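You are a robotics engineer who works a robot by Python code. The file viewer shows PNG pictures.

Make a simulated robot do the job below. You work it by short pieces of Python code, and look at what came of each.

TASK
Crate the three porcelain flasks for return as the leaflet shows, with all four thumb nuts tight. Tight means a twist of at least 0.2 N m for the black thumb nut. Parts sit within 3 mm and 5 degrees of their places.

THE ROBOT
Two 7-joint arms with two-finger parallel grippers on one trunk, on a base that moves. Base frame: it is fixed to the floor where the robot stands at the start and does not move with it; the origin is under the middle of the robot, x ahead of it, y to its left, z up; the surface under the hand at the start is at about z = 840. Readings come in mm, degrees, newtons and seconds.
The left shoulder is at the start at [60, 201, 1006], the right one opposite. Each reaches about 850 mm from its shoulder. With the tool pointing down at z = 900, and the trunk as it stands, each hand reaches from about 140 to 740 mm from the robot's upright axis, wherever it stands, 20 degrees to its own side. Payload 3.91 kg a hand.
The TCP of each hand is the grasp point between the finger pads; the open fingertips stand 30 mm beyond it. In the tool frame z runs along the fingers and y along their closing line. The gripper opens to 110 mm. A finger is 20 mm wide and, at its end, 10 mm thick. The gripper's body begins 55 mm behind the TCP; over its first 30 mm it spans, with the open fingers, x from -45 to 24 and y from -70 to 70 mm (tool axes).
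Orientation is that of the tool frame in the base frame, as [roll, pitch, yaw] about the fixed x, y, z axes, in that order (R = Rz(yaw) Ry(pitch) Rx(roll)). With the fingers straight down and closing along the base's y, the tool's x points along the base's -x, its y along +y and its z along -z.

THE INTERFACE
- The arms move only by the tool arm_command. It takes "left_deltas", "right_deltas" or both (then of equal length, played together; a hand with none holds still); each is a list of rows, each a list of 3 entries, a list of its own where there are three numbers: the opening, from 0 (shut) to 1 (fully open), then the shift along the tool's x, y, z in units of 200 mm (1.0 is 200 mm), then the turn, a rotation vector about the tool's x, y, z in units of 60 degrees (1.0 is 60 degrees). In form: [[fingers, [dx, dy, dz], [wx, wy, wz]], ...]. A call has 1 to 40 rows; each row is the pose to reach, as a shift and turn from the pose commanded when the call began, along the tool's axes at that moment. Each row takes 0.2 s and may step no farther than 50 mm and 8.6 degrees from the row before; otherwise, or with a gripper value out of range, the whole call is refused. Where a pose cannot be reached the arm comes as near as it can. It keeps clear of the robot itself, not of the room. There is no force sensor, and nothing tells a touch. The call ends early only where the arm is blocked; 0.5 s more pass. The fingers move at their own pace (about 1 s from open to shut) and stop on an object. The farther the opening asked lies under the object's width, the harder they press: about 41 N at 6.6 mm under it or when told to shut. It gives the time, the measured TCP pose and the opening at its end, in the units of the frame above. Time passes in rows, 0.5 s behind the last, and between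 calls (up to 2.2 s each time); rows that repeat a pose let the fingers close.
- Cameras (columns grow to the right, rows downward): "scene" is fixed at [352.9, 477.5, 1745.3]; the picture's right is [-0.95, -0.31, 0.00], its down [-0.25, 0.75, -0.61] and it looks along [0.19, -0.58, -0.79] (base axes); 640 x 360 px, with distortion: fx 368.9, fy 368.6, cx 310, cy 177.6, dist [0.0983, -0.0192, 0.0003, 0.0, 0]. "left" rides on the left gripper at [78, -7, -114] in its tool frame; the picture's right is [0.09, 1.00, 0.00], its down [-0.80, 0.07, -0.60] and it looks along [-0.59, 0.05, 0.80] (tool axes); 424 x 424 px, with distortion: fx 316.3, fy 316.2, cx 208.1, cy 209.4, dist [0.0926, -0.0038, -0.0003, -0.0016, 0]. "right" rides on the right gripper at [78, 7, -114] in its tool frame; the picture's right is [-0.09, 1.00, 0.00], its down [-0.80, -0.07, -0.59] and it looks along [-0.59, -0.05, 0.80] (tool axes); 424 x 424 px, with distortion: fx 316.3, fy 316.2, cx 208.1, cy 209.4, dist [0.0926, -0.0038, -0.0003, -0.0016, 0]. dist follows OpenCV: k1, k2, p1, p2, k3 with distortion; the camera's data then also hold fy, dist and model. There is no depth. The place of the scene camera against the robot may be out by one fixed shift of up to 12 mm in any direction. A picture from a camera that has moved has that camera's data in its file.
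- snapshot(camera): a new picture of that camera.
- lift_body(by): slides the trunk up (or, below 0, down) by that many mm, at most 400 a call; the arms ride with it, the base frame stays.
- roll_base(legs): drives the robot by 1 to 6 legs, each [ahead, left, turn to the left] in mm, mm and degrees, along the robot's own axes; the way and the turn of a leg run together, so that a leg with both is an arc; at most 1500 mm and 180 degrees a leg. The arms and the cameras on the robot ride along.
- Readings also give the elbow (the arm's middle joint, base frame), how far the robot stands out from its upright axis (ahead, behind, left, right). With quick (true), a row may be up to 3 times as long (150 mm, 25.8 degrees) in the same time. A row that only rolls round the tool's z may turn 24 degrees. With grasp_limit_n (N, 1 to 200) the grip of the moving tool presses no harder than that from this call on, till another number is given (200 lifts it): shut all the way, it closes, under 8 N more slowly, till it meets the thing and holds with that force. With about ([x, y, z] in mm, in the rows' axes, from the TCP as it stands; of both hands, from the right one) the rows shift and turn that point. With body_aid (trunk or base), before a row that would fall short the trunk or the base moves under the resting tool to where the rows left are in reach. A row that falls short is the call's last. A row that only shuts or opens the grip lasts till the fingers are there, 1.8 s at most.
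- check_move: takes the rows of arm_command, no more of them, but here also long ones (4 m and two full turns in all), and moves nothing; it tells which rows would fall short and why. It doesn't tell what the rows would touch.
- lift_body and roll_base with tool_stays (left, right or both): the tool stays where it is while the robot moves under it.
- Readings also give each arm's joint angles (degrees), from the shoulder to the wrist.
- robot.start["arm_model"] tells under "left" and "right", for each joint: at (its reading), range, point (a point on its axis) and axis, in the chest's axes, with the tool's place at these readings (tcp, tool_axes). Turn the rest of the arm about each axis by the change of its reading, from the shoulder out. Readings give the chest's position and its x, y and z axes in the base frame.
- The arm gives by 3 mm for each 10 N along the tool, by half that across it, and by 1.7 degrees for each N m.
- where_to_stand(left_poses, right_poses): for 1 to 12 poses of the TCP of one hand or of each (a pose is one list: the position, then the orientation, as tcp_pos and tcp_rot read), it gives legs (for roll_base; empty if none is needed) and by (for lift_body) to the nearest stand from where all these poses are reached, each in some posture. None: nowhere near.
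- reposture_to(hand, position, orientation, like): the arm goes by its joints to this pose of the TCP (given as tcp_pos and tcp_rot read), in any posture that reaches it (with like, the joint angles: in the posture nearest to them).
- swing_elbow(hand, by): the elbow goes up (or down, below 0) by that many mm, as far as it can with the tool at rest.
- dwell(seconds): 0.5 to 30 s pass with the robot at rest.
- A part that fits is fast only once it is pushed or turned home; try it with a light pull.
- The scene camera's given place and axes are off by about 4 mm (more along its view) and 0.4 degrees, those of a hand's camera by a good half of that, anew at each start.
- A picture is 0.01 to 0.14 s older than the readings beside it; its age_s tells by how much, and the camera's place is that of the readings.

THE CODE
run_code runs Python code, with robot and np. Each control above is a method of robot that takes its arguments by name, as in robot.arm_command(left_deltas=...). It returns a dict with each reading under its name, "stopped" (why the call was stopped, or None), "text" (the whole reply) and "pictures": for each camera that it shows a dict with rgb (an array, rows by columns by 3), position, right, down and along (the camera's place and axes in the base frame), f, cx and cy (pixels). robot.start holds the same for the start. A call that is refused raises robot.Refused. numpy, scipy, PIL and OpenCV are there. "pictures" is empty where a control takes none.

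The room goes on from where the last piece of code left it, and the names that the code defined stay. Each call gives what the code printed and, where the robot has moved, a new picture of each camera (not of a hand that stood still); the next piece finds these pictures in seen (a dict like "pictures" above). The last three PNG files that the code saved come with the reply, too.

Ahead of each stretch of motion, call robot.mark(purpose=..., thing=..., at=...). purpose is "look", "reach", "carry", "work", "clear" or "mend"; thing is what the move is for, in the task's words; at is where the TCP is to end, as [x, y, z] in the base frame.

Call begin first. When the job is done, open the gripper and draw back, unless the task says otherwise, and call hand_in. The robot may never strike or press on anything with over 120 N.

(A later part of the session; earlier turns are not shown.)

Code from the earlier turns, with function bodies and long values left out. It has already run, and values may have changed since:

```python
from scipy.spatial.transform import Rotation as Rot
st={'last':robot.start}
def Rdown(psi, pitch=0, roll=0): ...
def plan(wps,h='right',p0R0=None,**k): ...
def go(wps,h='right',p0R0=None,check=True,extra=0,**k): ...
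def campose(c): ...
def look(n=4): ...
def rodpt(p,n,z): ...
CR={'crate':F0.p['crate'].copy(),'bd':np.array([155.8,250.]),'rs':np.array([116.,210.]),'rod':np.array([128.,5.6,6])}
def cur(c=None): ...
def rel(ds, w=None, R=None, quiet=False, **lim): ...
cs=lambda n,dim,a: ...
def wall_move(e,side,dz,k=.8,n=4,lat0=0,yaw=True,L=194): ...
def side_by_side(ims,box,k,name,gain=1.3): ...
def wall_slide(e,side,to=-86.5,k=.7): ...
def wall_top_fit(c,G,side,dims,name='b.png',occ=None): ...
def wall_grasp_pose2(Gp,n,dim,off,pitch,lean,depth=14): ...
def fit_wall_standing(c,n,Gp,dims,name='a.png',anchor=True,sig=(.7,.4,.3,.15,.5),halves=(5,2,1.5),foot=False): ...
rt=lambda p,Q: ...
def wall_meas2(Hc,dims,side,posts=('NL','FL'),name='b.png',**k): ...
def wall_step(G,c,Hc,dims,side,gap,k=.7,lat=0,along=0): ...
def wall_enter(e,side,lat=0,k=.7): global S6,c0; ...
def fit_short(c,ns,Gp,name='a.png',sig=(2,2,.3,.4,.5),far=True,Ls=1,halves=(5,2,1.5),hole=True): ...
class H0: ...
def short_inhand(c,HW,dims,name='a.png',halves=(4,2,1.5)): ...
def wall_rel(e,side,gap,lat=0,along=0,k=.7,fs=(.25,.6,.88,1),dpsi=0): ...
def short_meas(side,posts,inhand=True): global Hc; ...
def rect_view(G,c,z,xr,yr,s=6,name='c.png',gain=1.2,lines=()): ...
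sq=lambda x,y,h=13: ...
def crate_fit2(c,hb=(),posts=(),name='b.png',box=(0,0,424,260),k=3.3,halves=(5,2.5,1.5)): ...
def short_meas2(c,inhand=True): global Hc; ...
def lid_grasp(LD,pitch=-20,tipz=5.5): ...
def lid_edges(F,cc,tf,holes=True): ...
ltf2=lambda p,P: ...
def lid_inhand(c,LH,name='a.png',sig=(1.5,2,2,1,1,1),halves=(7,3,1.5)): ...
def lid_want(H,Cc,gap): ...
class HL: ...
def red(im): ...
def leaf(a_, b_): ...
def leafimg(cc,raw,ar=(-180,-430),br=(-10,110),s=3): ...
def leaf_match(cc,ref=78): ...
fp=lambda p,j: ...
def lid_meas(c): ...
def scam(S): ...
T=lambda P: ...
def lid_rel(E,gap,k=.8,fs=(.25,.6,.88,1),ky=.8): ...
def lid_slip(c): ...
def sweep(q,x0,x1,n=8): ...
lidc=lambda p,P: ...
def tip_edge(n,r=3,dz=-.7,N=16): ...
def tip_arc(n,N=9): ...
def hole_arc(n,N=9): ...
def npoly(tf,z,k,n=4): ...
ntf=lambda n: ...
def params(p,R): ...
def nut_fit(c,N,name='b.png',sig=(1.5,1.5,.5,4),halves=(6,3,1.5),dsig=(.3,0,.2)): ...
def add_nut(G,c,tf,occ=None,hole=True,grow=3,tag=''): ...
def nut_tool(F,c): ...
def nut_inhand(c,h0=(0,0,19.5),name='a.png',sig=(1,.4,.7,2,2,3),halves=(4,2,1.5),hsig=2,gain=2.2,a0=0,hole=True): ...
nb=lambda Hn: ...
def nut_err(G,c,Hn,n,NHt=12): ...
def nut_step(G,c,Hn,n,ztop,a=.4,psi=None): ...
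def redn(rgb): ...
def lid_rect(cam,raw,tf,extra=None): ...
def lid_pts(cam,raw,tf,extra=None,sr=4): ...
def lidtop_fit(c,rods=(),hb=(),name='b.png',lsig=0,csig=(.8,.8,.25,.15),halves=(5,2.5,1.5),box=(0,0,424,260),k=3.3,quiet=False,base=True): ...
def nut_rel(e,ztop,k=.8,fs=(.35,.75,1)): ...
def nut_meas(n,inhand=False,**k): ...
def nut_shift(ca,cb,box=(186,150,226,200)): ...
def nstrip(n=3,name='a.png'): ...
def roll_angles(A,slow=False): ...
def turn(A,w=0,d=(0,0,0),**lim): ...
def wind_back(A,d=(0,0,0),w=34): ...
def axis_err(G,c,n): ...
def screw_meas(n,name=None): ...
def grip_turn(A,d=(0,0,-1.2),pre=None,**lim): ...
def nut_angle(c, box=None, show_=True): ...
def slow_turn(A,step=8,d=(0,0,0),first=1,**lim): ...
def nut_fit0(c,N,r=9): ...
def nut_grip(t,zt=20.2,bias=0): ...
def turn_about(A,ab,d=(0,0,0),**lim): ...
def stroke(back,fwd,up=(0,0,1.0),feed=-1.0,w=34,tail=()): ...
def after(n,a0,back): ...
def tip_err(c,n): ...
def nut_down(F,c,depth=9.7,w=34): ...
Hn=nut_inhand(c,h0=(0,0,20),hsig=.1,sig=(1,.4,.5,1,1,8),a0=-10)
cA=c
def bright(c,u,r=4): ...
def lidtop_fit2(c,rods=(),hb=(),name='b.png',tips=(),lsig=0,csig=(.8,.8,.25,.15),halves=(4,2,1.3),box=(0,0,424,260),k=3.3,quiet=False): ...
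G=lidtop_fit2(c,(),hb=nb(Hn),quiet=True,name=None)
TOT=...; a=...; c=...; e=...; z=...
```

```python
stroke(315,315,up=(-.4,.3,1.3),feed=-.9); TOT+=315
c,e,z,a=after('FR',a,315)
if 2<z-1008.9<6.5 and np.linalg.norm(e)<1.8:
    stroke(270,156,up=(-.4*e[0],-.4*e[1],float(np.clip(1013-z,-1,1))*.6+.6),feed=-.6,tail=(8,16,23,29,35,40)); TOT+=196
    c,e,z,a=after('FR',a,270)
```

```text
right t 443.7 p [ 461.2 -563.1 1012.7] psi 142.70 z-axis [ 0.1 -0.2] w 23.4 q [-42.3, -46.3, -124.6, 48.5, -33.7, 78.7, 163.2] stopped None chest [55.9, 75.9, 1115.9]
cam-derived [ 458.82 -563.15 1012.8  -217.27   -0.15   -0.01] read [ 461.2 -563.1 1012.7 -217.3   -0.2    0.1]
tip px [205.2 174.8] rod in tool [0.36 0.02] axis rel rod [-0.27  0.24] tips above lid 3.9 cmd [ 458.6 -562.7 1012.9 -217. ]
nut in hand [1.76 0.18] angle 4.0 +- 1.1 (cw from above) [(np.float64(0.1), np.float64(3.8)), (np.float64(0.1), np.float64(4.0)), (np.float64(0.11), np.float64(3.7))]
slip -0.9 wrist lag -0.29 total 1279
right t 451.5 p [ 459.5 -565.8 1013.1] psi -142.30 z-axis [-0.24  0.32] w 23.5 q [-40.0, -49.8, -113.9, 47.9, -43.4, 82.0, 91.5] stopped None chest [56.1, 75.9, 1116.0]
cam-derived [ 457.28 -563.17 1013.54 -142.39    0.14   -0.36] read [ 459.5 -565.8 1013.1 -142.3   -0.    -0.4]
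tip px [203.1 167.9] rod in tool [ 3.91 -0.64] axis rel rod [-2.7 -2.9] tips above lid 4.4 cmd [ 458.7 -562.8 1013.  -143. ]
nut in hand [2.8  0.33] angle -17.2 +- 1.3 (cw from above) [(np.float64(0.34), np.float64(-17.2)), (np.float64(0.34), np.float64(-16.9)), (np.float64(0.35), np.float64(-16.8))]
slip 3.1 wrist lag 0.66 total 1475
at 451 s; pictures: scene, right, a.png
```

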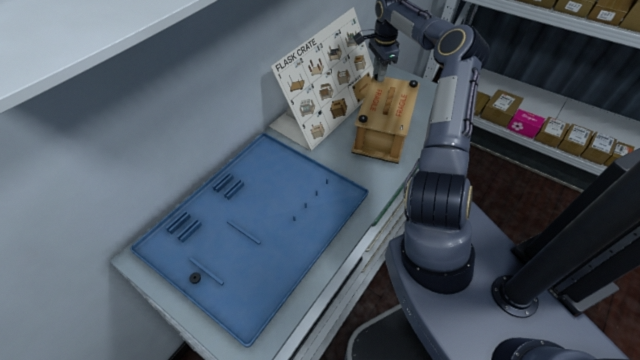

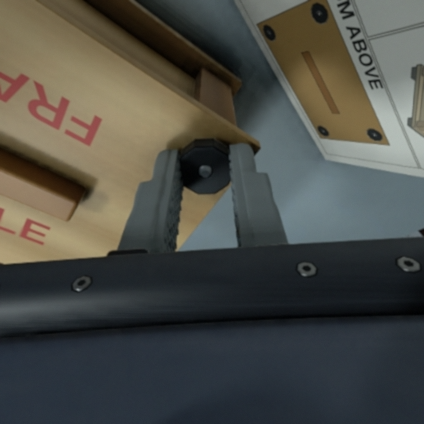

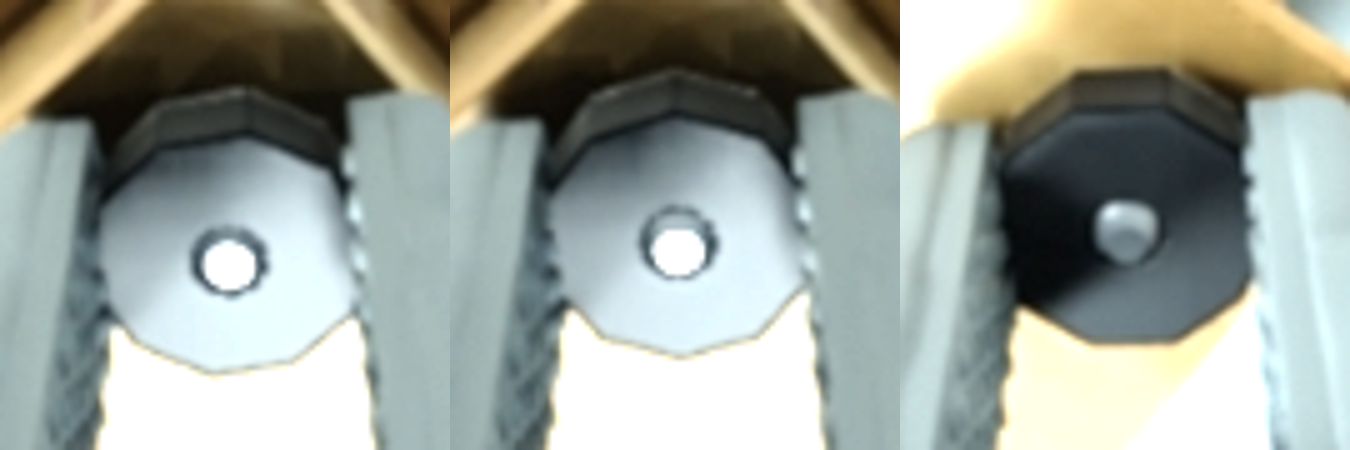

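```python
slow_turn(6,step=3,first=0); TOT+=6
c,e,z,a=after('FR',a,0)
```

```text
right t 452.1 p [ 459.1 -566.  1013.1] psi -148.10 z-axis [-0.24  0.2 ] w 23.8 q [-40.2, -49.6, -114.7, 47.9, -42.7, 81.8, 96.9] stopped None chest [55.9, 75.8, 1116.0]
cam-derived [ 458.12 -564.57 1012.78 -148.11    0.25   -0.32] read [ 459.1 -566.  1013.1 -148.1    0.1   -0.3]
tip px [203.6 167.5] rod in tool [ 4.34 -0.34] axis rel rod [-3.51 -2.58] tips above lid 4.0 cmd [ 458.7 -562.8 1013.  -149. ]
nut in hand [2.98 0.09] angle -17.1 +- 1.3 (cw from above) [(np.float64(0.38), np.float64(12.2)), (np.float64(0.09), np.float64(-17.1)), (np.float64(0.1), np.float64(-17.6))]
slip -0.1 wrist lag 0.89 total 1481
at 452 s; pictures: scene, right, a.png
```

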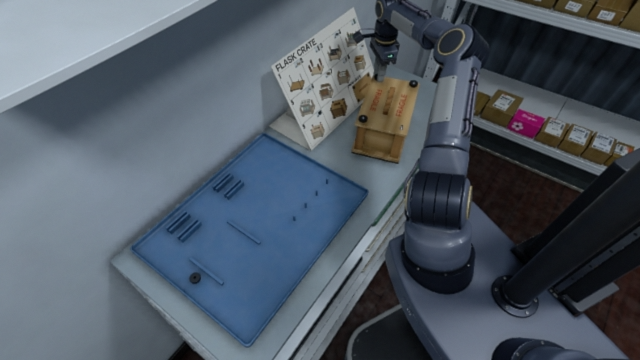

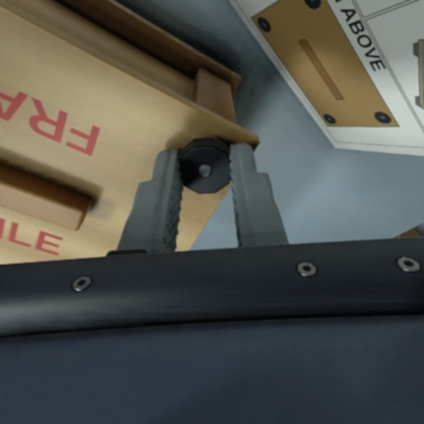

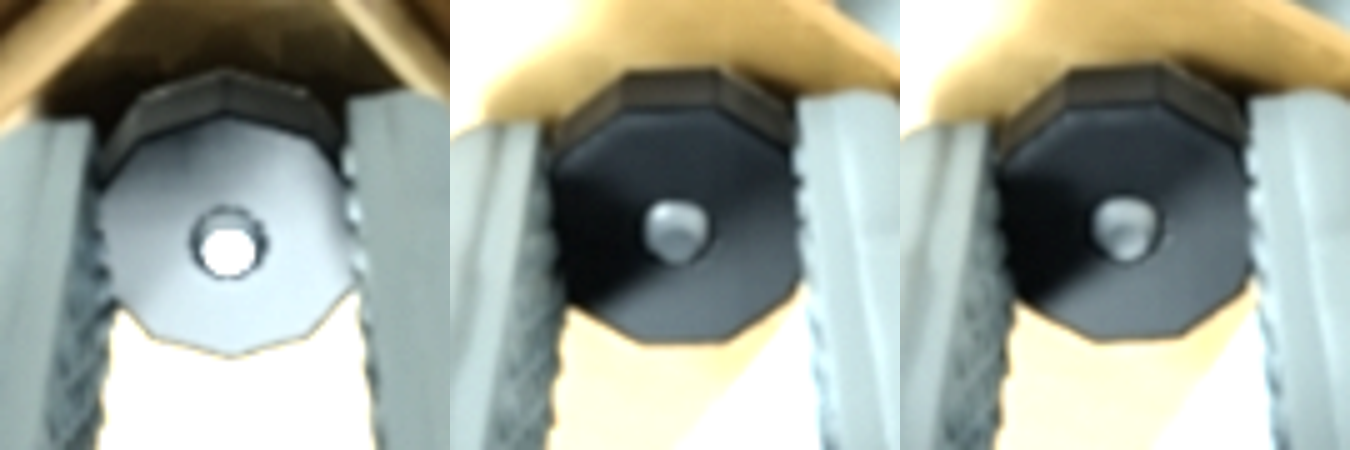

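```python
DONE=['FL','NR','FR']
robot.mark(purpose='clear',thing='third thumb nut',at=[459,-563,1060])
rel([[0,0,0]],w=36); c=look(6); print('lag after release %.2f'%(.5*(params(*campose(c))[3]+params(*c['tcp'])[3])-st['cmd'][3]))
x=params(*cur()); N4=np.array([752.5,206.8,856,0.]); psi=71.3
for via in ([520,-20,1060,-20],[480,-60,1060,-30],[560,60,1050,0],[450,-100,1060,-40]):
    wps=[[x[0],x[1],1075,x[3]+8,0,0,36],[*via,0,0,38],[N4[0]-25,N4[1]-25,1010,psi-10,0,0,38],[N4[0],N4[1],922,psi,0,0,38],[N4[0],N4[1],876,psi,0,0,38]]
    X,rows=plan(wps,'right',cur(),blend=[22,150,60,5],w=8.3); print(via,len(rows),robot.check_move(right_deltas=rows)['text'][:200])
```

```text
right t 452.8 p [ 459.7 -565.3 1014.1] psi -149.20 z-axis [-0.03 -0.14] w 36.3 q [-40.0, -49.4, -114.8, 48.3, -42.6, 81.2, 98.1] stopped None chest [56.1, 75.5, 1116.0]
cam-derived [ 458.14 -565.14 1013.28 -149.14    0.29    0.08] read [ 459.7 -565.3 1014.1 -149.2    0.1    0.1]
lag after release -0.17
[520, -20, 1060, -20] 31 right hand would fall short: row 24, 25, 26, 27, 28, 29, 30, 31 (row 24: joint 7 at its end (1 is at the shoulder); short by 10.0 mm and 119.0 degrees; another posture of the arm reaches the last pose
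[480, -60, 1060, -30] 31 right hand would fall short: row 24, 25, 26, 27, 28, 29, 30, 31 (row 24: joint 6, 7 at its end (1 is at the shoulder); short by 11.0 mm and 118.0 degrees; another posture of the arm reaches the last p
[560, 60, 1050, 0] 31 right hand would fall short: row 24, 25, 26, 27, 28, 29, 30, 31 (row 24: joint 6, 7 at its end (1 is at the shoulder); short by 11.0 mm and 120.0 degrees; another posture of the arm reaches the last p
[450, -100, 1060, -40] 31 right hand would fall short: row 24, 25, 26, 27, 28, 29, 30, 31 (row 24: joint 7 at its end (1 is at the shoulder); short by 11.0 mm and 117.0 degrees; another posture of the arm reaches the last pose
at 453 s; pictures: scene, right
```

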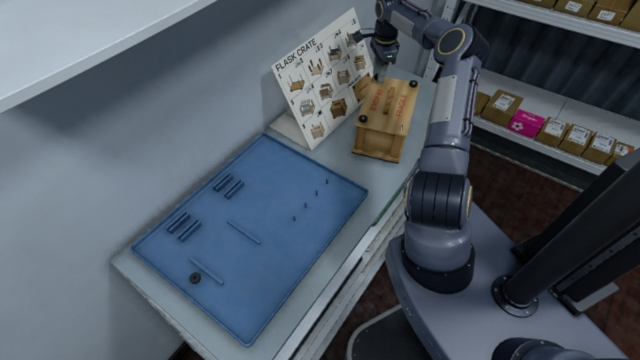

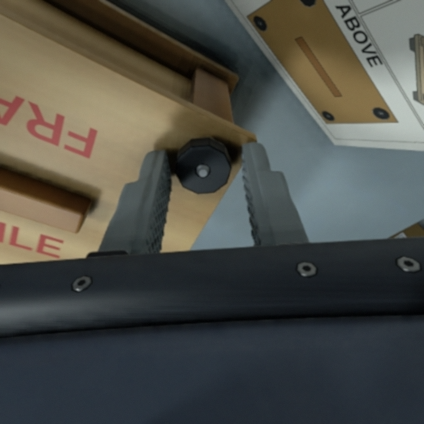

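```python
def rows_of(X,p0,R0):
    out=[]; prev=np.zeros(3)
    for x in X:
        R=Rdown(*x[3:6]); rv=np.degrees(Rot.from_matrix(R0.T@R).as_rotvec()); n=np.linalg.norm(rv)
        if n>1e-6: rv=min((rv,rv*(n-360)/n),key=lambda v:np.linalg.norm(v-prev))
        prev=rv; out.append([float(np.clip(x[6]/110,0,1)),[float(a) for a in R0.T@(x[:3]-p0)/200],[float(a) for a in rv/60]])
    return out
for via in ([560,-20,1060,-20],[520,-20,1060,-20],[480,-60,1060,-30],[560,60,1050,0]):
    wps=[[x[0],x[1],1075,x[3]+8,0,0,36],[*via,0,0,38],[N4[0]-25,N4[1]-25,1010,psi-10,0,0,38],[N4[0],N4[1],922,psi,0,0,38],[N4[0],N4[1],876,psi,0,0,38]]
    X,rows=plan(wps,'right',cur(),blend=[22,150,60,5],w=8.3); print(via,len(rows),robot.check_move(right_deltas=rows)['text'][:200])
```

```text
[560, -20, 1060, -20] 31 every row is in reach
[520, -20, 1060, -20] 31 every row is in reach
[480, -60, 1060, -30] 31 every row is in reach
[560, 60, 1050, 0] 31 every row is in reach
at 453 s; pictures: scene
```

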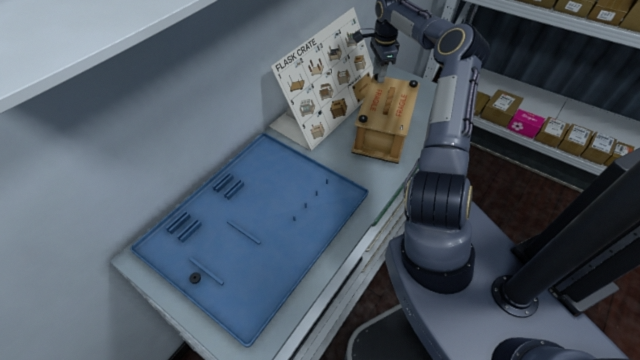

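```python
robot.mark(purpose='reach',thing='fourth thumb nut',at=[752,207,876])
wps=[[x[0],x[1],1075,x[3]+8,0,0,36],[545,-20,1060,-20,0,0,38],[N4[0]-25,N4[1]-25,1010,psi-10,0,0,38],[N4[0],N4[1],922,psi,0,0,38]]
go(wps,p0R0=cur(),blend=[22,150,60],w=8.3,extra=1)
c=look(8); F=nut_fit0(c,N4,r=10); t,a=nut_tool(F,c)
```

```text
right t 459.9 p [752.5 208.2 924.4] psi 71.60 z-axis [0.25 0.13] w 37.7 q [4.8, 55.1, -30.2, 61.8, 6.7, 58.9, -50.8] stopped None chest [57.5, 78.6, 1115.3]
cam-derived [750.94 209.65 924.49  71.35   0.26  -0.32] read [752.5 208.2 924.4  71.6   0.2  -0.2]
n [751.77 206.82 855.98   0.86] +- [0.73 0.76 0.39 2.52]
nd [26.52 13.5   6.93] +- [0.17 0.   0.09]
nut top in tool [ 2.62 -1.28 68.6 ] flat angle -16.5
at 460 s; pictures: scene, right, b.png
```

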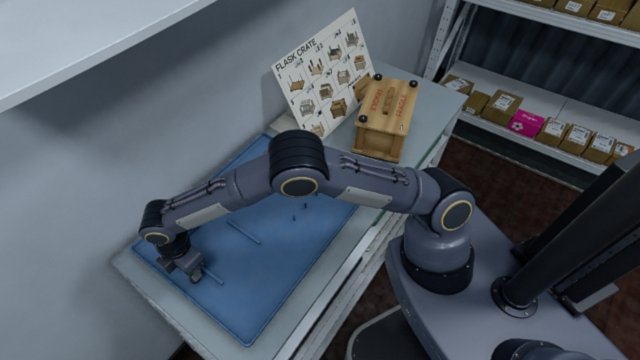

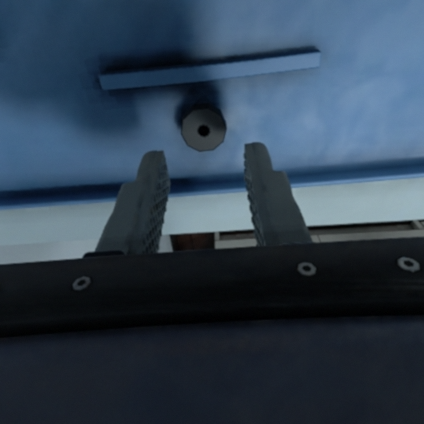

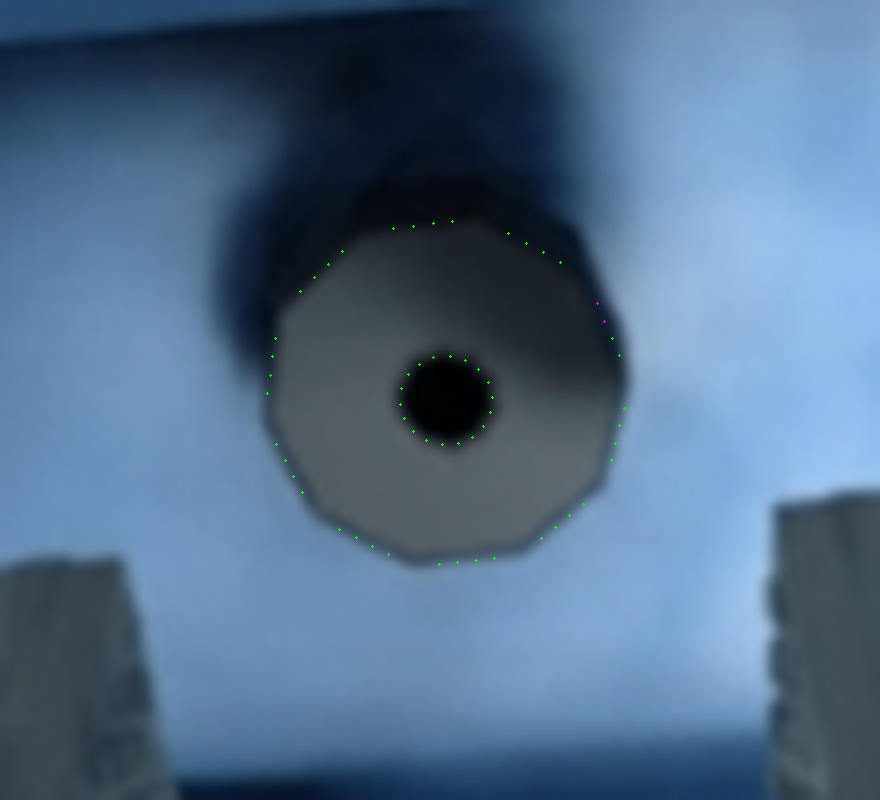

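```python
N4=F.p['n'].copy()
nut_down(F,c,depth=10.5)
c=look(8); F=nut_fit(c,N4,sig=(1,1,.4,2)); t,a=nut_tool(F,c)
```

```text
right t 461.4 p [752.5 207.6 878. ] psi 71.60 z-axis [-0.22 -0.03] w 33.8 q [7.3, 59.7, -28.8, 61.1, 7.3, 55.3, -51.2] stopped None chest [57.5, 78.7, 1115.3]
cam-derived [751.03 207.9  877.84  71.54  -0.24   0.3 ] read [752.5 207.6 878.   71.6  -0.1   0.2]
n [752.17 206.92 855.91   0.73] +- [0.64 0.67 0.39 1.52]
nd [26.38 13.5   6.93] +- [0.17 0.   0.09]
00[1]-0.46 01[4]-0.30 02[4]0.01 03[4]-0.08 04[4]0.14 05[4]-0.56 06[4]0.48 07[4]0.48 08[4]0.29 0h[6]0.15 0h[6]-0.10 0h[6]-0.17
nut top in tool [ 0.34 -1.74 22.18] flat angle -16.8
at 461 s; pictures: scene, right, b.png
```

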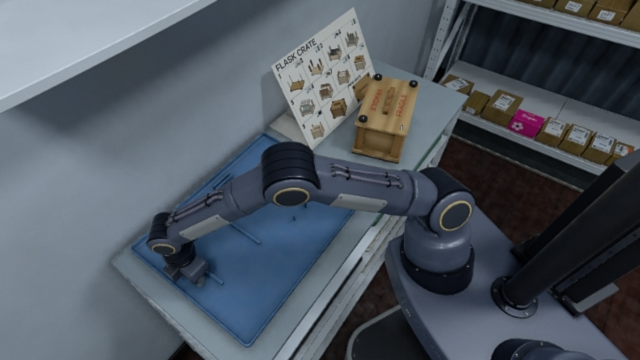

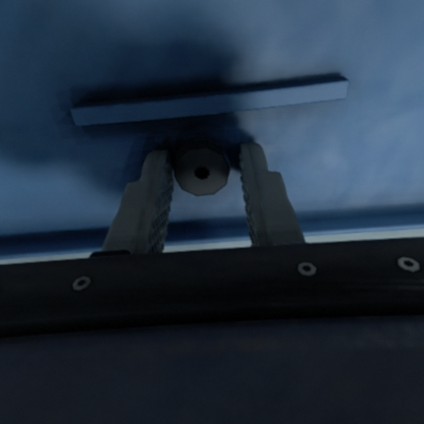

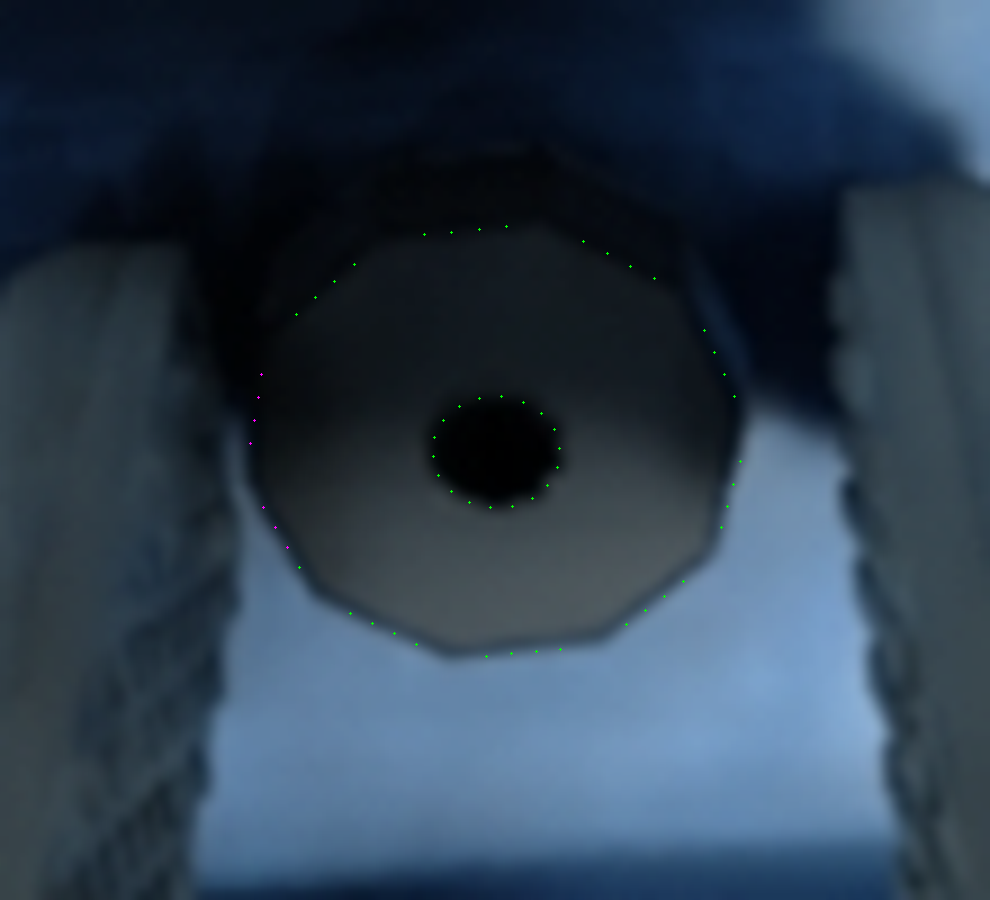

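```python
nut_grip(t,zt=20.4)
c=look(6); rp=rodpt(CR,'NL',128); x=params(*cur()); print(rp)
robot.mark(purpose='carry',thing='fourth thumb nut',at=[float(a) for a in (rp+[0,0,22]).round()])
wps=[[x[0],x[1],905,x[3],0,0,0],[x[0]-40,x[1]-45,1020,x[3]+5,0,0,0],[rp[0]+25,rp[1]+35,1070,143,0,0,0],[rp[0],rp[1],1059,143,0,0,0]]
go(wps,p0R0=cur(),blend=[5,60,20],v=42,extra=1)
c=look(8); a=nut_angle(c,show_=False); Hn=nut_inhand(c,h0=(0,0,20.2),hsig=.1,sig=(1,.4,.4,.3,.3,3),a0=a)
G=lidtop_fit2(c,('NL',),hb=nb(Hn),lsig=(.4,.4,.1,.15),halves=(6,3,1.5)); e=nut_err(G,c,Hn,'NL')
```

```text
right t 462.3 p [752.6 205.2 876.7] psi 71.40 z-axis [-0.03 -0.09] w 25.0 q [7.4, 59.7, -28.8, 61.4, 7.2, 54.6, -51.3] stopped None chest [57.5, 78.7, 1115.3]
cam-derived [752.25 207.16 876.05  71.38   0.04   0.01] read [752.6 205.2 876.7  71.4  -0.1  -0. ]
[ 345.59 -352.06  992.83]
right t 467.8 p [ 345.4 -353.  1057.7] psi 143.00 z-axis [0.06 0.08] w 25.0 q [9.7, -55.4, -63.1, 109.5, -55.4, 80.6, -165.9] stopped None chest [55.8, 76.8, 1116.8]
cam-derived [ 346.72 -350.97 1057.59  142.9     0.06   -0.08] read [ 345.4 -353.  1057.7  143.    -0.    -0.1]
nut in hand [0.67 0.1 ] angle 16.6 +- 1.1 (cw from above) [(np.float64(0.12), np.float64(16.6)), (np.float64(0.12), np.float64(16.8)), (np.float64(0.12), np.float64(16.9))]
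h [-0.02 -0.05 20.32 -0.2   0.02 16.93] +- [0.2  0.06 0.35 0.28 0.27 1.07]
nd [26.51  8.57  7.22] +- [0.09 0.09 0.1 ]
0b2[5]0.02 0t2[4]0.39 0b3[5]0.01 0t3[5]-0.43 0b4[5]0.01 0t4[5]-0.28 0f7[5]0.35 0f8[5]-0.09 0f9[5]-0.03 0h[6]0.20 0h[6]-0.12 0h[6]-0.30
crate [ 403.05 -458.12  864.85   -0.49] +- [0.6  0.6  0.25 0.11]
lr [  0.7   -0.65 114.     0.18] +- [0.32 0.3  0.1  0.11]
0e1[31]-0.04 0e2[21]-0.02 0hNL[9]-0.13 0rNL[4]-0.02 0rNL[4]0.14
points []
nut top rel. rod tip [ 0.32  2.28 44.26] axis lean [0.13 0.05] tool [ 346.26 -350.43 1057.42  142.89    0.07   -0.08]
at 468 s; pictures: scene, right, a.png, b.png
```

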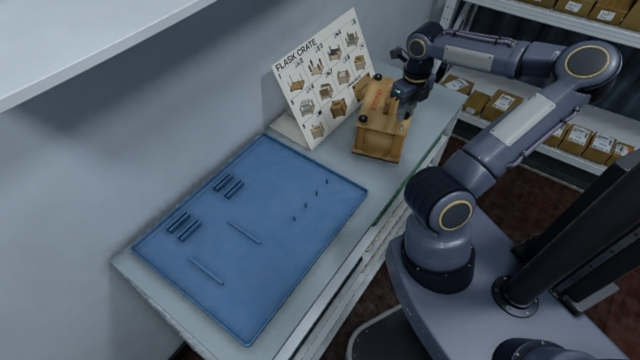

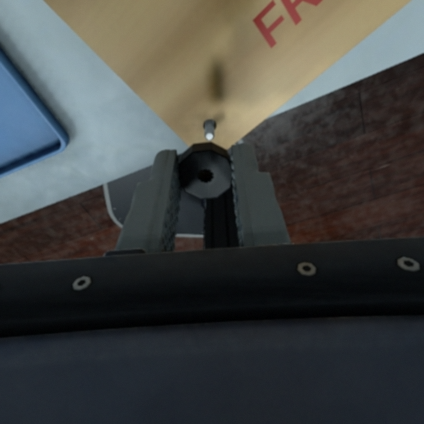

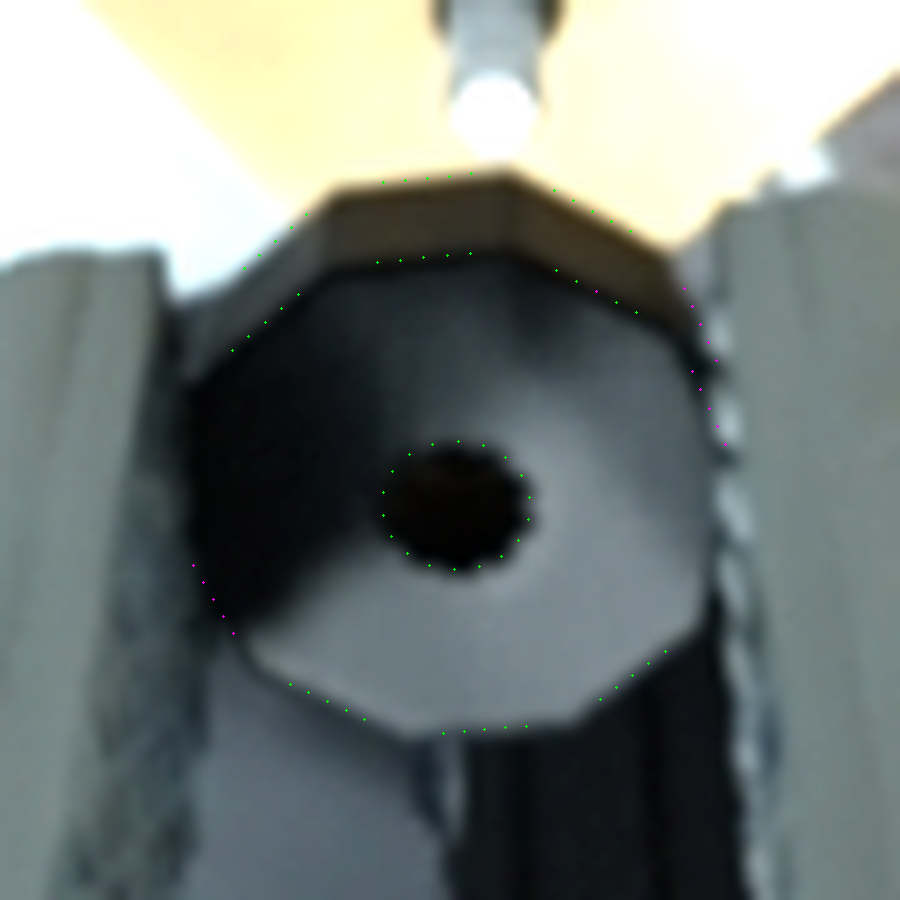

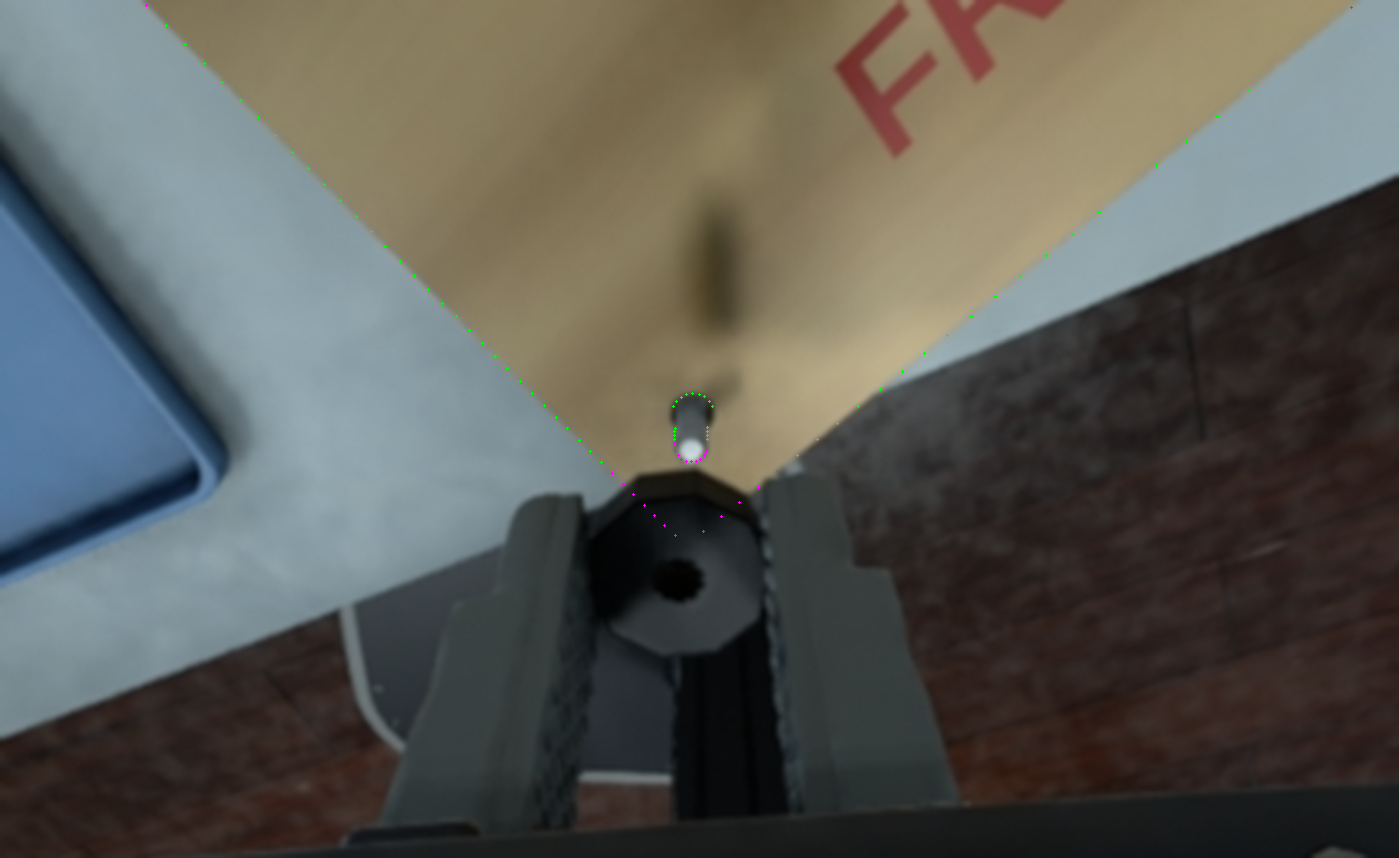

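```python
G=lidtop_fit2(c,('NL',),hb=nb(Hn),tips=('NL',),lsig=(.4,.4,.1,.15),name=None); e=nut_err(G,c,Hn,'NL')
Hn.p['h'][3:5]=0; LR=G.p['lr'].copy(); CR['crate']=np.array([402.9,-457.9,864.83,-.5])
nut_step(G,c,Hn,'NL',16,a=.35,psi=142)
c=look(8); G=lidtop_fit2(c,(),hb=nb(Hn)); e=nut_err(G,c,Hn,'NL'); cA=c
```

```text
crate [ 402.85 -457.93  864.85   -0.47] +- [0.59 0.58 0.25 0.1 ]
lr [  1.08  -1.01 113.99   0.15] +- [0.21 0.17 0.1  0.1 ]
0e1[31]-0.02 0e2[21]0.01 0hNL[9]-0.16 0rNL[3]-0.08 0rNL[4]0.08
points [[-0.0, -0.1]]
nut top rel. rod tip [ 0.77  1.91 44.27] axis lean [0.13 0.05] tool [ 346.47 -350.63 1057.43  142.89    0.06   -0.08]
right t 469.0 p [ 347.6 -353.9 1029.3] psi 142.10 z-axis [0.04 0.22] w 25.0 q [7.6, -56.4, -67.7, 111.1, -58.2, 77.0, -164.1] stopped None chest [55.8, 76.8, 1116.8]
cam-derived [ 345.56 -352.68 1029.17  142.1     0.18   -0.17] read [ 347.6 -353.9 1029.3  142.1    0.1   -0.2]
crate [ 402.54 -457.67  864.86   -0.4 ] +- [0.6  0.6  0.25 0.1 ]
0e1[28]-0.01 0e2[16]-0.01
points []
nut top rel. rod tip [ 0.66 -0.51 15.72] axis lean [ 0.04 -0.24] tool [ 345.94 -352.91 1028.89  142.09    0.18   -0.16]
at 469 s; pictures: scene, right, b.png
```

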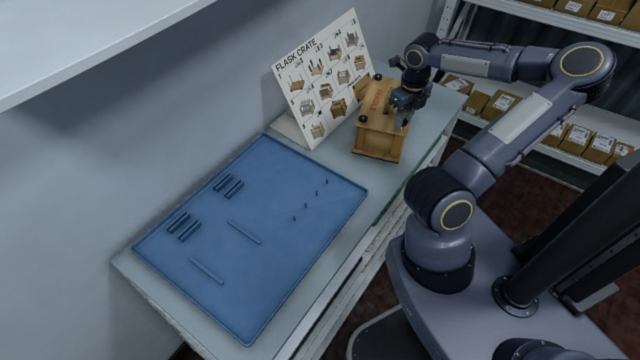

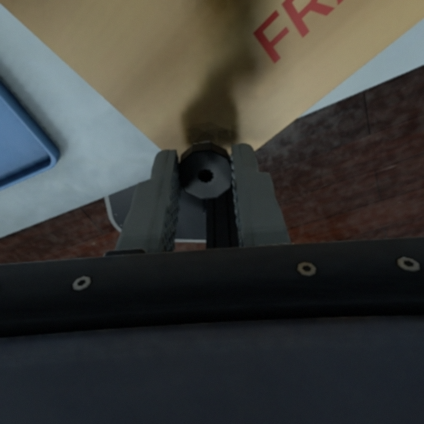

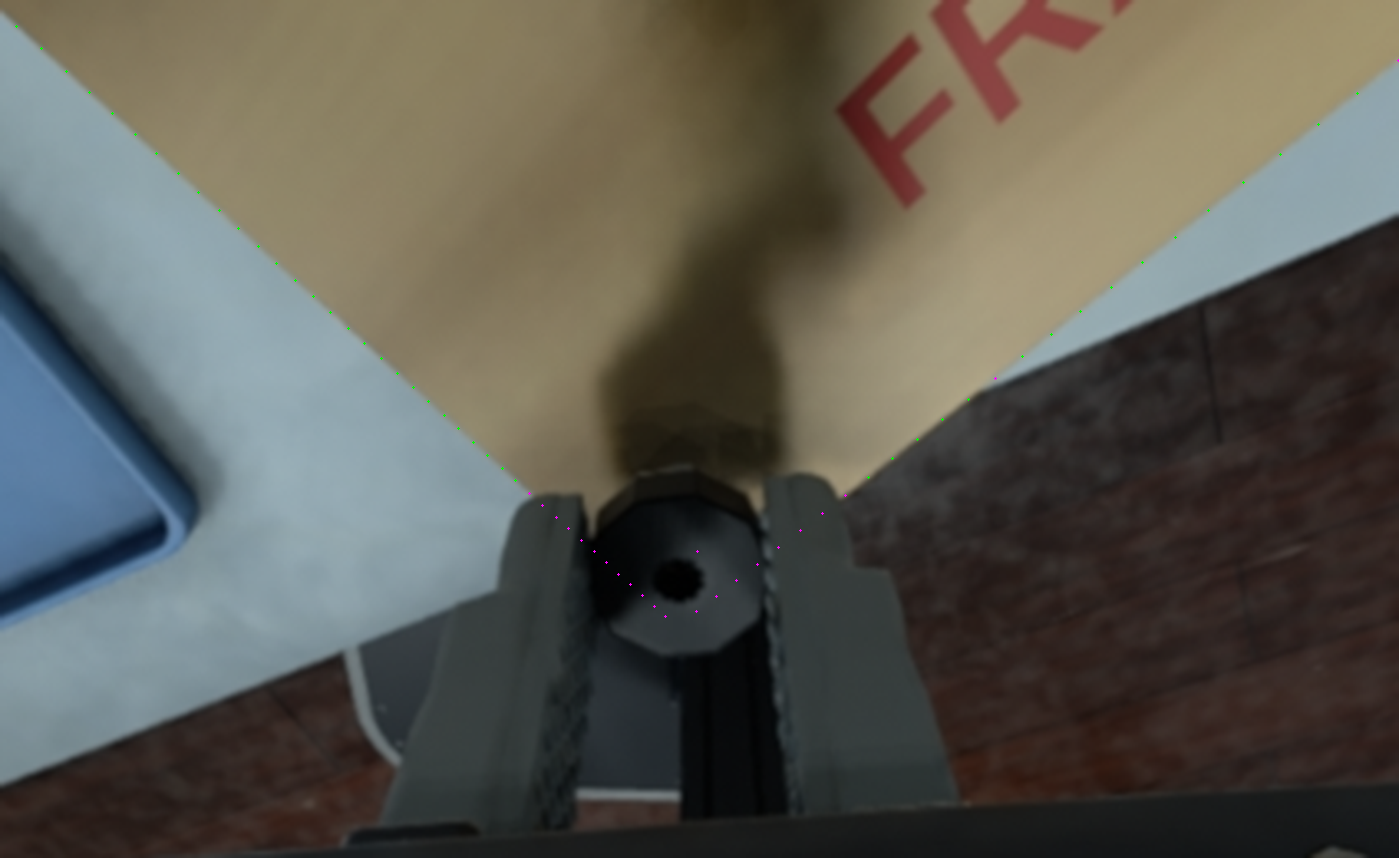

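```python
e=np.array([.45,-.33,e[2]])
nut_rel(e,-.2,k=.7,fs=(.1,.22,.36,.52,.7,.87,1))
c=look(8); G=lidtop_fit2(c,(),hb=nb(Hn),quiet=True,name=None); e=nut_err(G,c,Hn,'NL'); print(nut_shift(cA,c),st['cmd']); nstrip(2); a=nut_angle(c,show_=False)
```

```text
right t 470.7 p [ 347.2 -352.8 1014.5] psi 142.10 z-axis [-0.03  0.28] w 25.0 q [6.3, -57.0, -70.1, 112.0, -59.9, 75.2, -163.3] stopped None chest [55.6, 77.3, 1116.5]
cam-derived [ 344.78 -352.84 1014.73  142.09    0.3    -0.16] read [ 347.2 -352.8 1014.5  142.1    0.2   -0.2]
nut top rel. rod tip [-0.07  0.12  1.43] axis lean [ 0.13 -0.31] tool [ 345.23 -352.66 1014.59  142.09    0.3    -0.16]
[0.3  0.1  0.59] [ 345.38 -352.27 1013.24  142.      0.      0.      0.  ]
nut in hand [0.78 0.12] angle 15.4 +- 1.2 (cw from above) [(np.float64(0.13), np.float64(15.6)), (np.float64(0.11), np.float64(15.2)), (np.float64(0.11), np.float64(15.4))]
at 471 s; pictures: scene, right, a.png
```

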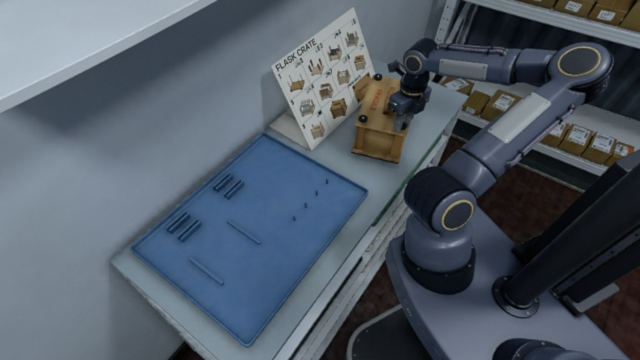

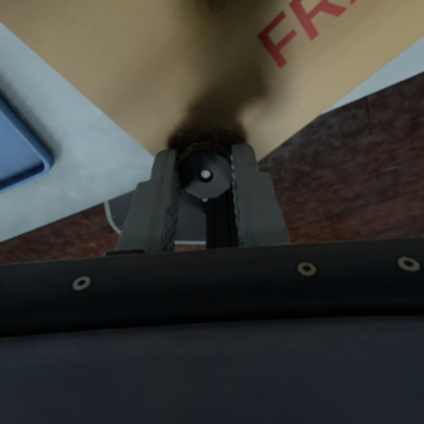

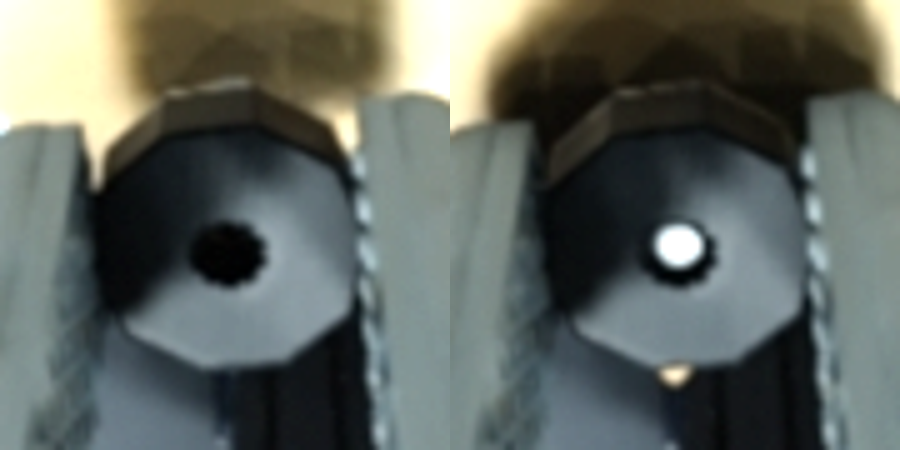

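```python
robot.mark(purpose='work',thing='fourth thumb nut',at=[345,-352,1012])
turn(344,d=(0,0,-1.2)); TOT=344
c,e,z,a=after('NL',a,0)
```

```text
right t 474.5 p [ 346.3 -353.3 1013.9] psi 158.40 z-axis [-0.19  0.07] w 25.0 q [-5.7, -5.9, -124.5, 112.2, 6.6, 47.2, 123.4] stopped None chest [55.7, 76.8, 1116.2]
cam-derived [ 345.3  -352.49 1013.23 -201.7     0.24   -0.04] read [ 346.3 -353.3 1013.9 -201.6    0.2   -0. ]
tip px [205.2 174.7] rod in tool [-0.06 -0.01] axis rel rod [ 0.05 -0.03] tips above lid 4.7 cmd [ 345.4 -352.3 1012.  -202. ]
nut in hand [ 0.73 -0.08] angle 15.7 +- 1.2 (cw from above) [(np.float64(0.1), np.float64(15.2)), (np.float64(0.09), np.float64(15.5)), (np.float64(0.09), np.float64(15.7))]
slip -0.3 wrist lag 0.35 total 344
at 474 s; pictures: scene, right, a.png
```

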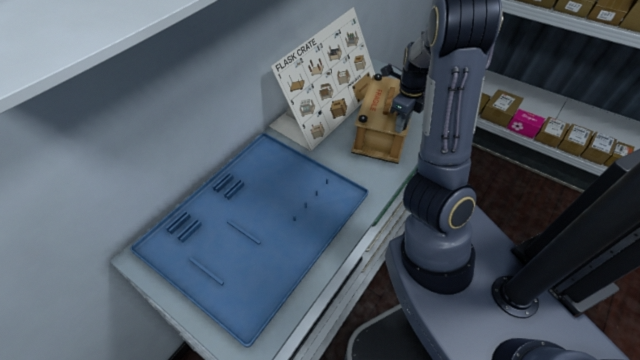

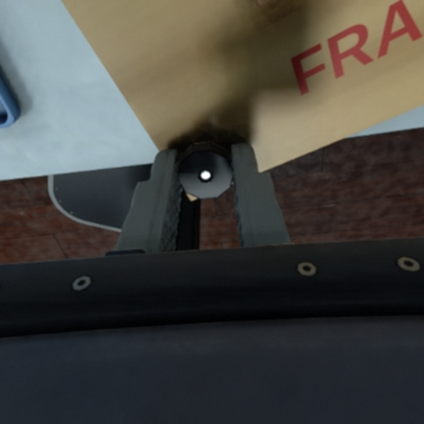

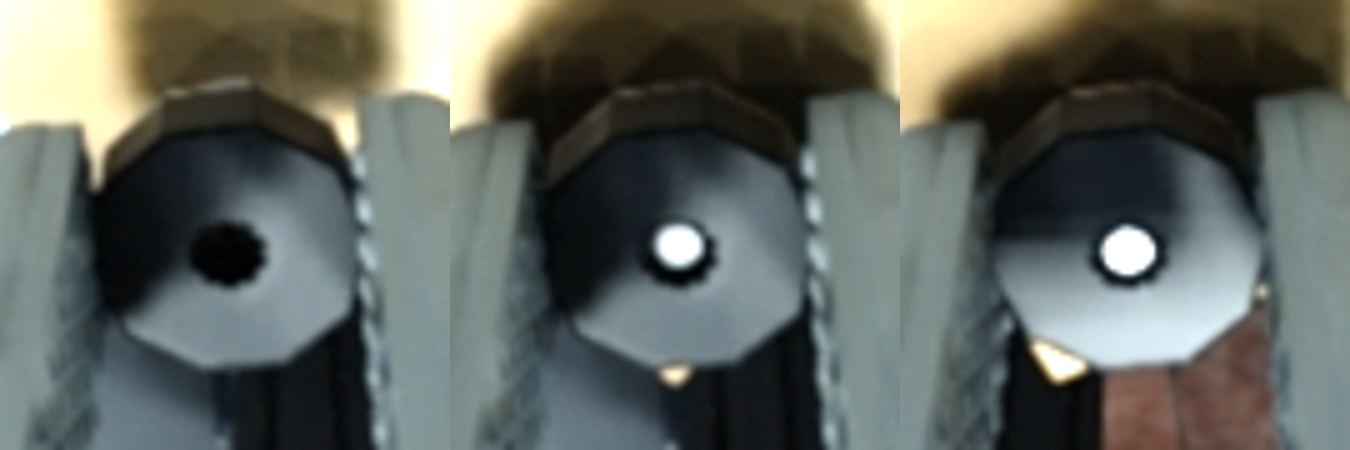

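```python
stroke(337.5,325,up=(0,0,1.7),feed=-.9); TOT+=325
c,e,z,a=after('NL',a,337.5)
for i in range(2):
    if 2<z-1008.9<6.5 and np.linalg.norm(e)<1.8:
        stroke(315,315,up=(-.4*e[0],-.4*e[1],float(np.clip(1013.1-z,-1,1))*.6+.9),feed=-.9); TOT+=315
        c,e,z,a=after('NL',a,315)
    else: print('paused'); break
```

```text
right t 483.3 p [ 347.5 -352.7 1011.2] psi 170.60 z-axis [0.15 0.28] w 23.6 q [-2.1, -6.8, -120.2, 112.4, 5.4, 46.8, 112.3] stopped None chest [56.2, 75.9, 1116.5]
cam-derived [ 346.09 -352.56 1012.69 -189.48   -0.02   -0.1 ] read [ 347.5 -352.7 1011.2 -189.4   -0.1   -0.3]
tip px [205.4 178.8] rod in tool [-1.42 -0.02] axis rel rod [ 1.4  -0.25] tips above lid 3.0 cmd [ 345.4 -352.3 1012.8 -189.5]
nut in hand [-1.18 -0.17] angle -5.1 +- 1.2 (cw from above) [(np.float64(0.12), np.float64(-4.9)), (np.float64(0.38), np.float64(10.0)), (np.float64(0.11), np.float64(-5.1))]
slip -1.7 wrist lag 0.06 total 669
right t 491.9 p [ 346.6 -354.3 1014.4] psi 170.40 z-axis [0.02 0.1 ] w 23.6 q [-2.0, -6.3, -120.6, 112.2, 6.0, 47.3, 111.8] stopped None chest [56.8, 76.7, 1117.1]
cam-derived [ 343.57 -352.65 1014.97 -189.54    0.04   -0.06] read [ 346.6 -354.3 1014.4 -189.6   -0.    -0.1]
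tip px [205.3 174.1] rod in tool [-0.36 -0.02] axis rel rod [ 0.35 -0.08] tips above lid 5.8 cmd [ 344.8 -352.2 1013.4 -189.5]
nut in hand [1.82 0.  ] angle -9.9 +- 1.3 (cw from above) [(np.float64(0.22), np.float64(-9.9)), (np.float64(0.25), np.float64(-15.9)), (np.float64(0.25), np.float64(-15.8))]
slip -4.3 wrist lag -0.07 total 984
right t 500.5 p [ 346.  -353.6 1011.9] psi 170.30 z-axis [-0.13 -0.18] w 23.6 q [-2.4, -6.3, -120.9, 112.6, 5.8, 46.7, 112.1] stopped None chest [56.7, 76.2, 1117.4]
cam-derived [ 344.06 -354.01 1013.41 -189.73    0.01    0.05] read [ 346.  -353.6 1011.9 -189.7    0.1    0.2]
tip px [205.2 175.8] rod in tool [-0.16 -0.  ] axis rel rod [ 0.15 -0.03] tips above lid 3.8 cmd [ 344.7 -352.1 1012.8 -189.5]
nut in hand [1.51 0.06] angle 12.9 +- 1.3 (cw from above) [(np.float64(0.28), np.float64(12.9)), (np.float64(0.28), np.float64(13.1)), (np.float64(0.29), np.float64(13.3))]
slip 4.2 wrist lag -0.21 total 1299
at 500 s; pictures: scene, right, a.png
```

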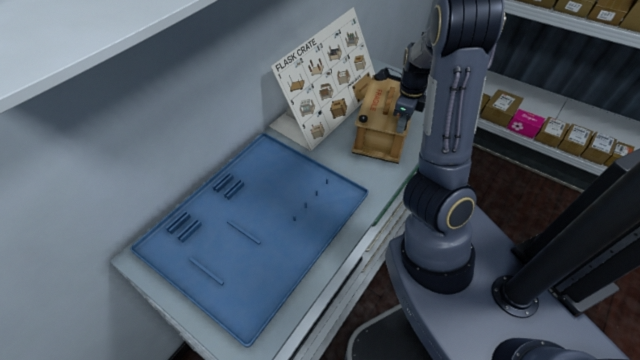

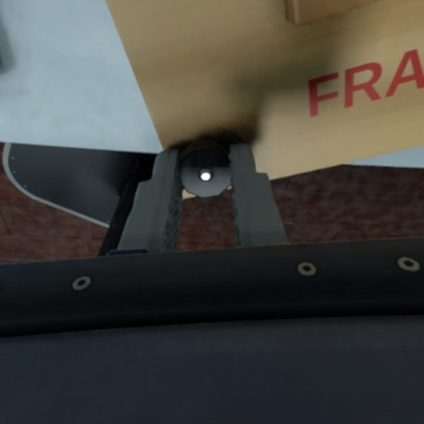

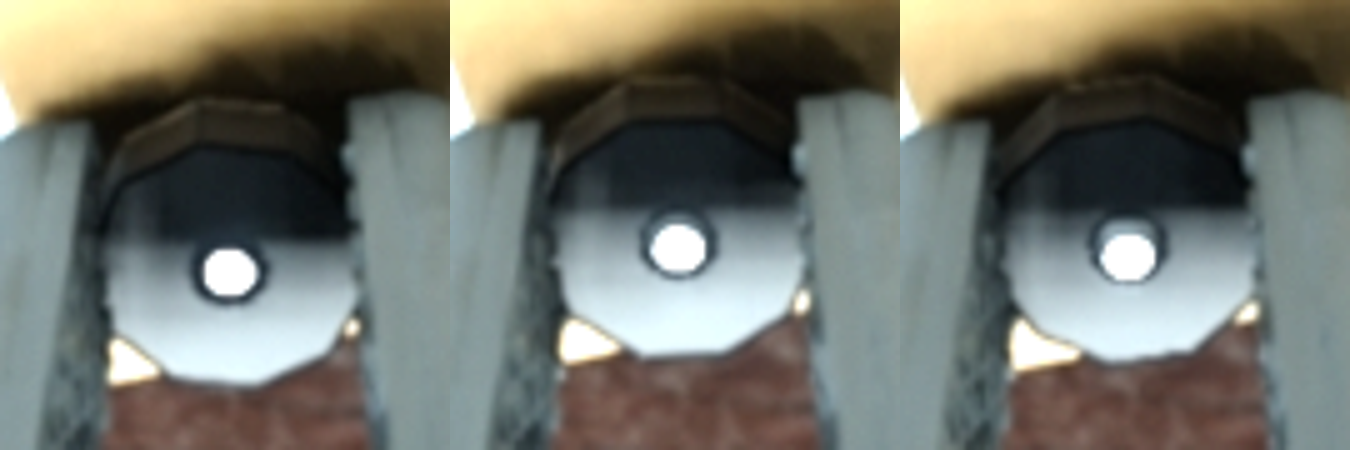

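```python
stroke(270,140,up=(0,0,.7),feed=-.6,tail=(8,16,23,29,34,38,42)); TOT+=182
c,e,z,a=after('NL',a,270)
```

```text
right t 508.5 p [ 345.5 -354.1 1012. ] psi -100.70 z-axis [-0.18  0.14] w 23.7 q [8.2, -10.4, -107.2, 112.2, -1.3, 46.9, 29.3] stopped None chest [56.7, 76.5, 1117.4]
cam-derived [ 343.14 -355.56 1012.2  -100.76   -0.09   -0.23] read [ 345.5 -354.1 1012.  -100.7   -0.1   -0.2]
tip px [204.2 168.2] rod in tool [ 4.38 -0.05] axis rel rod [-0.77 -4.31] tips above lid 3.2 cmd [ 344.7 -352.1 1012.9 -101.5]
nut in hand [2.37 0.18] angle -6.8 +- 1.2 (cw from above) [(np.float64(0.11), np.float64(-6.6)), (np.float64(0.1), np.float64(-6.8)), (np.float64(0.11), np.float64(-6.7))]
slip 1.7 wrist lag 0.77 total 1481
at 508 s; pictures: scene, right, a.png
```

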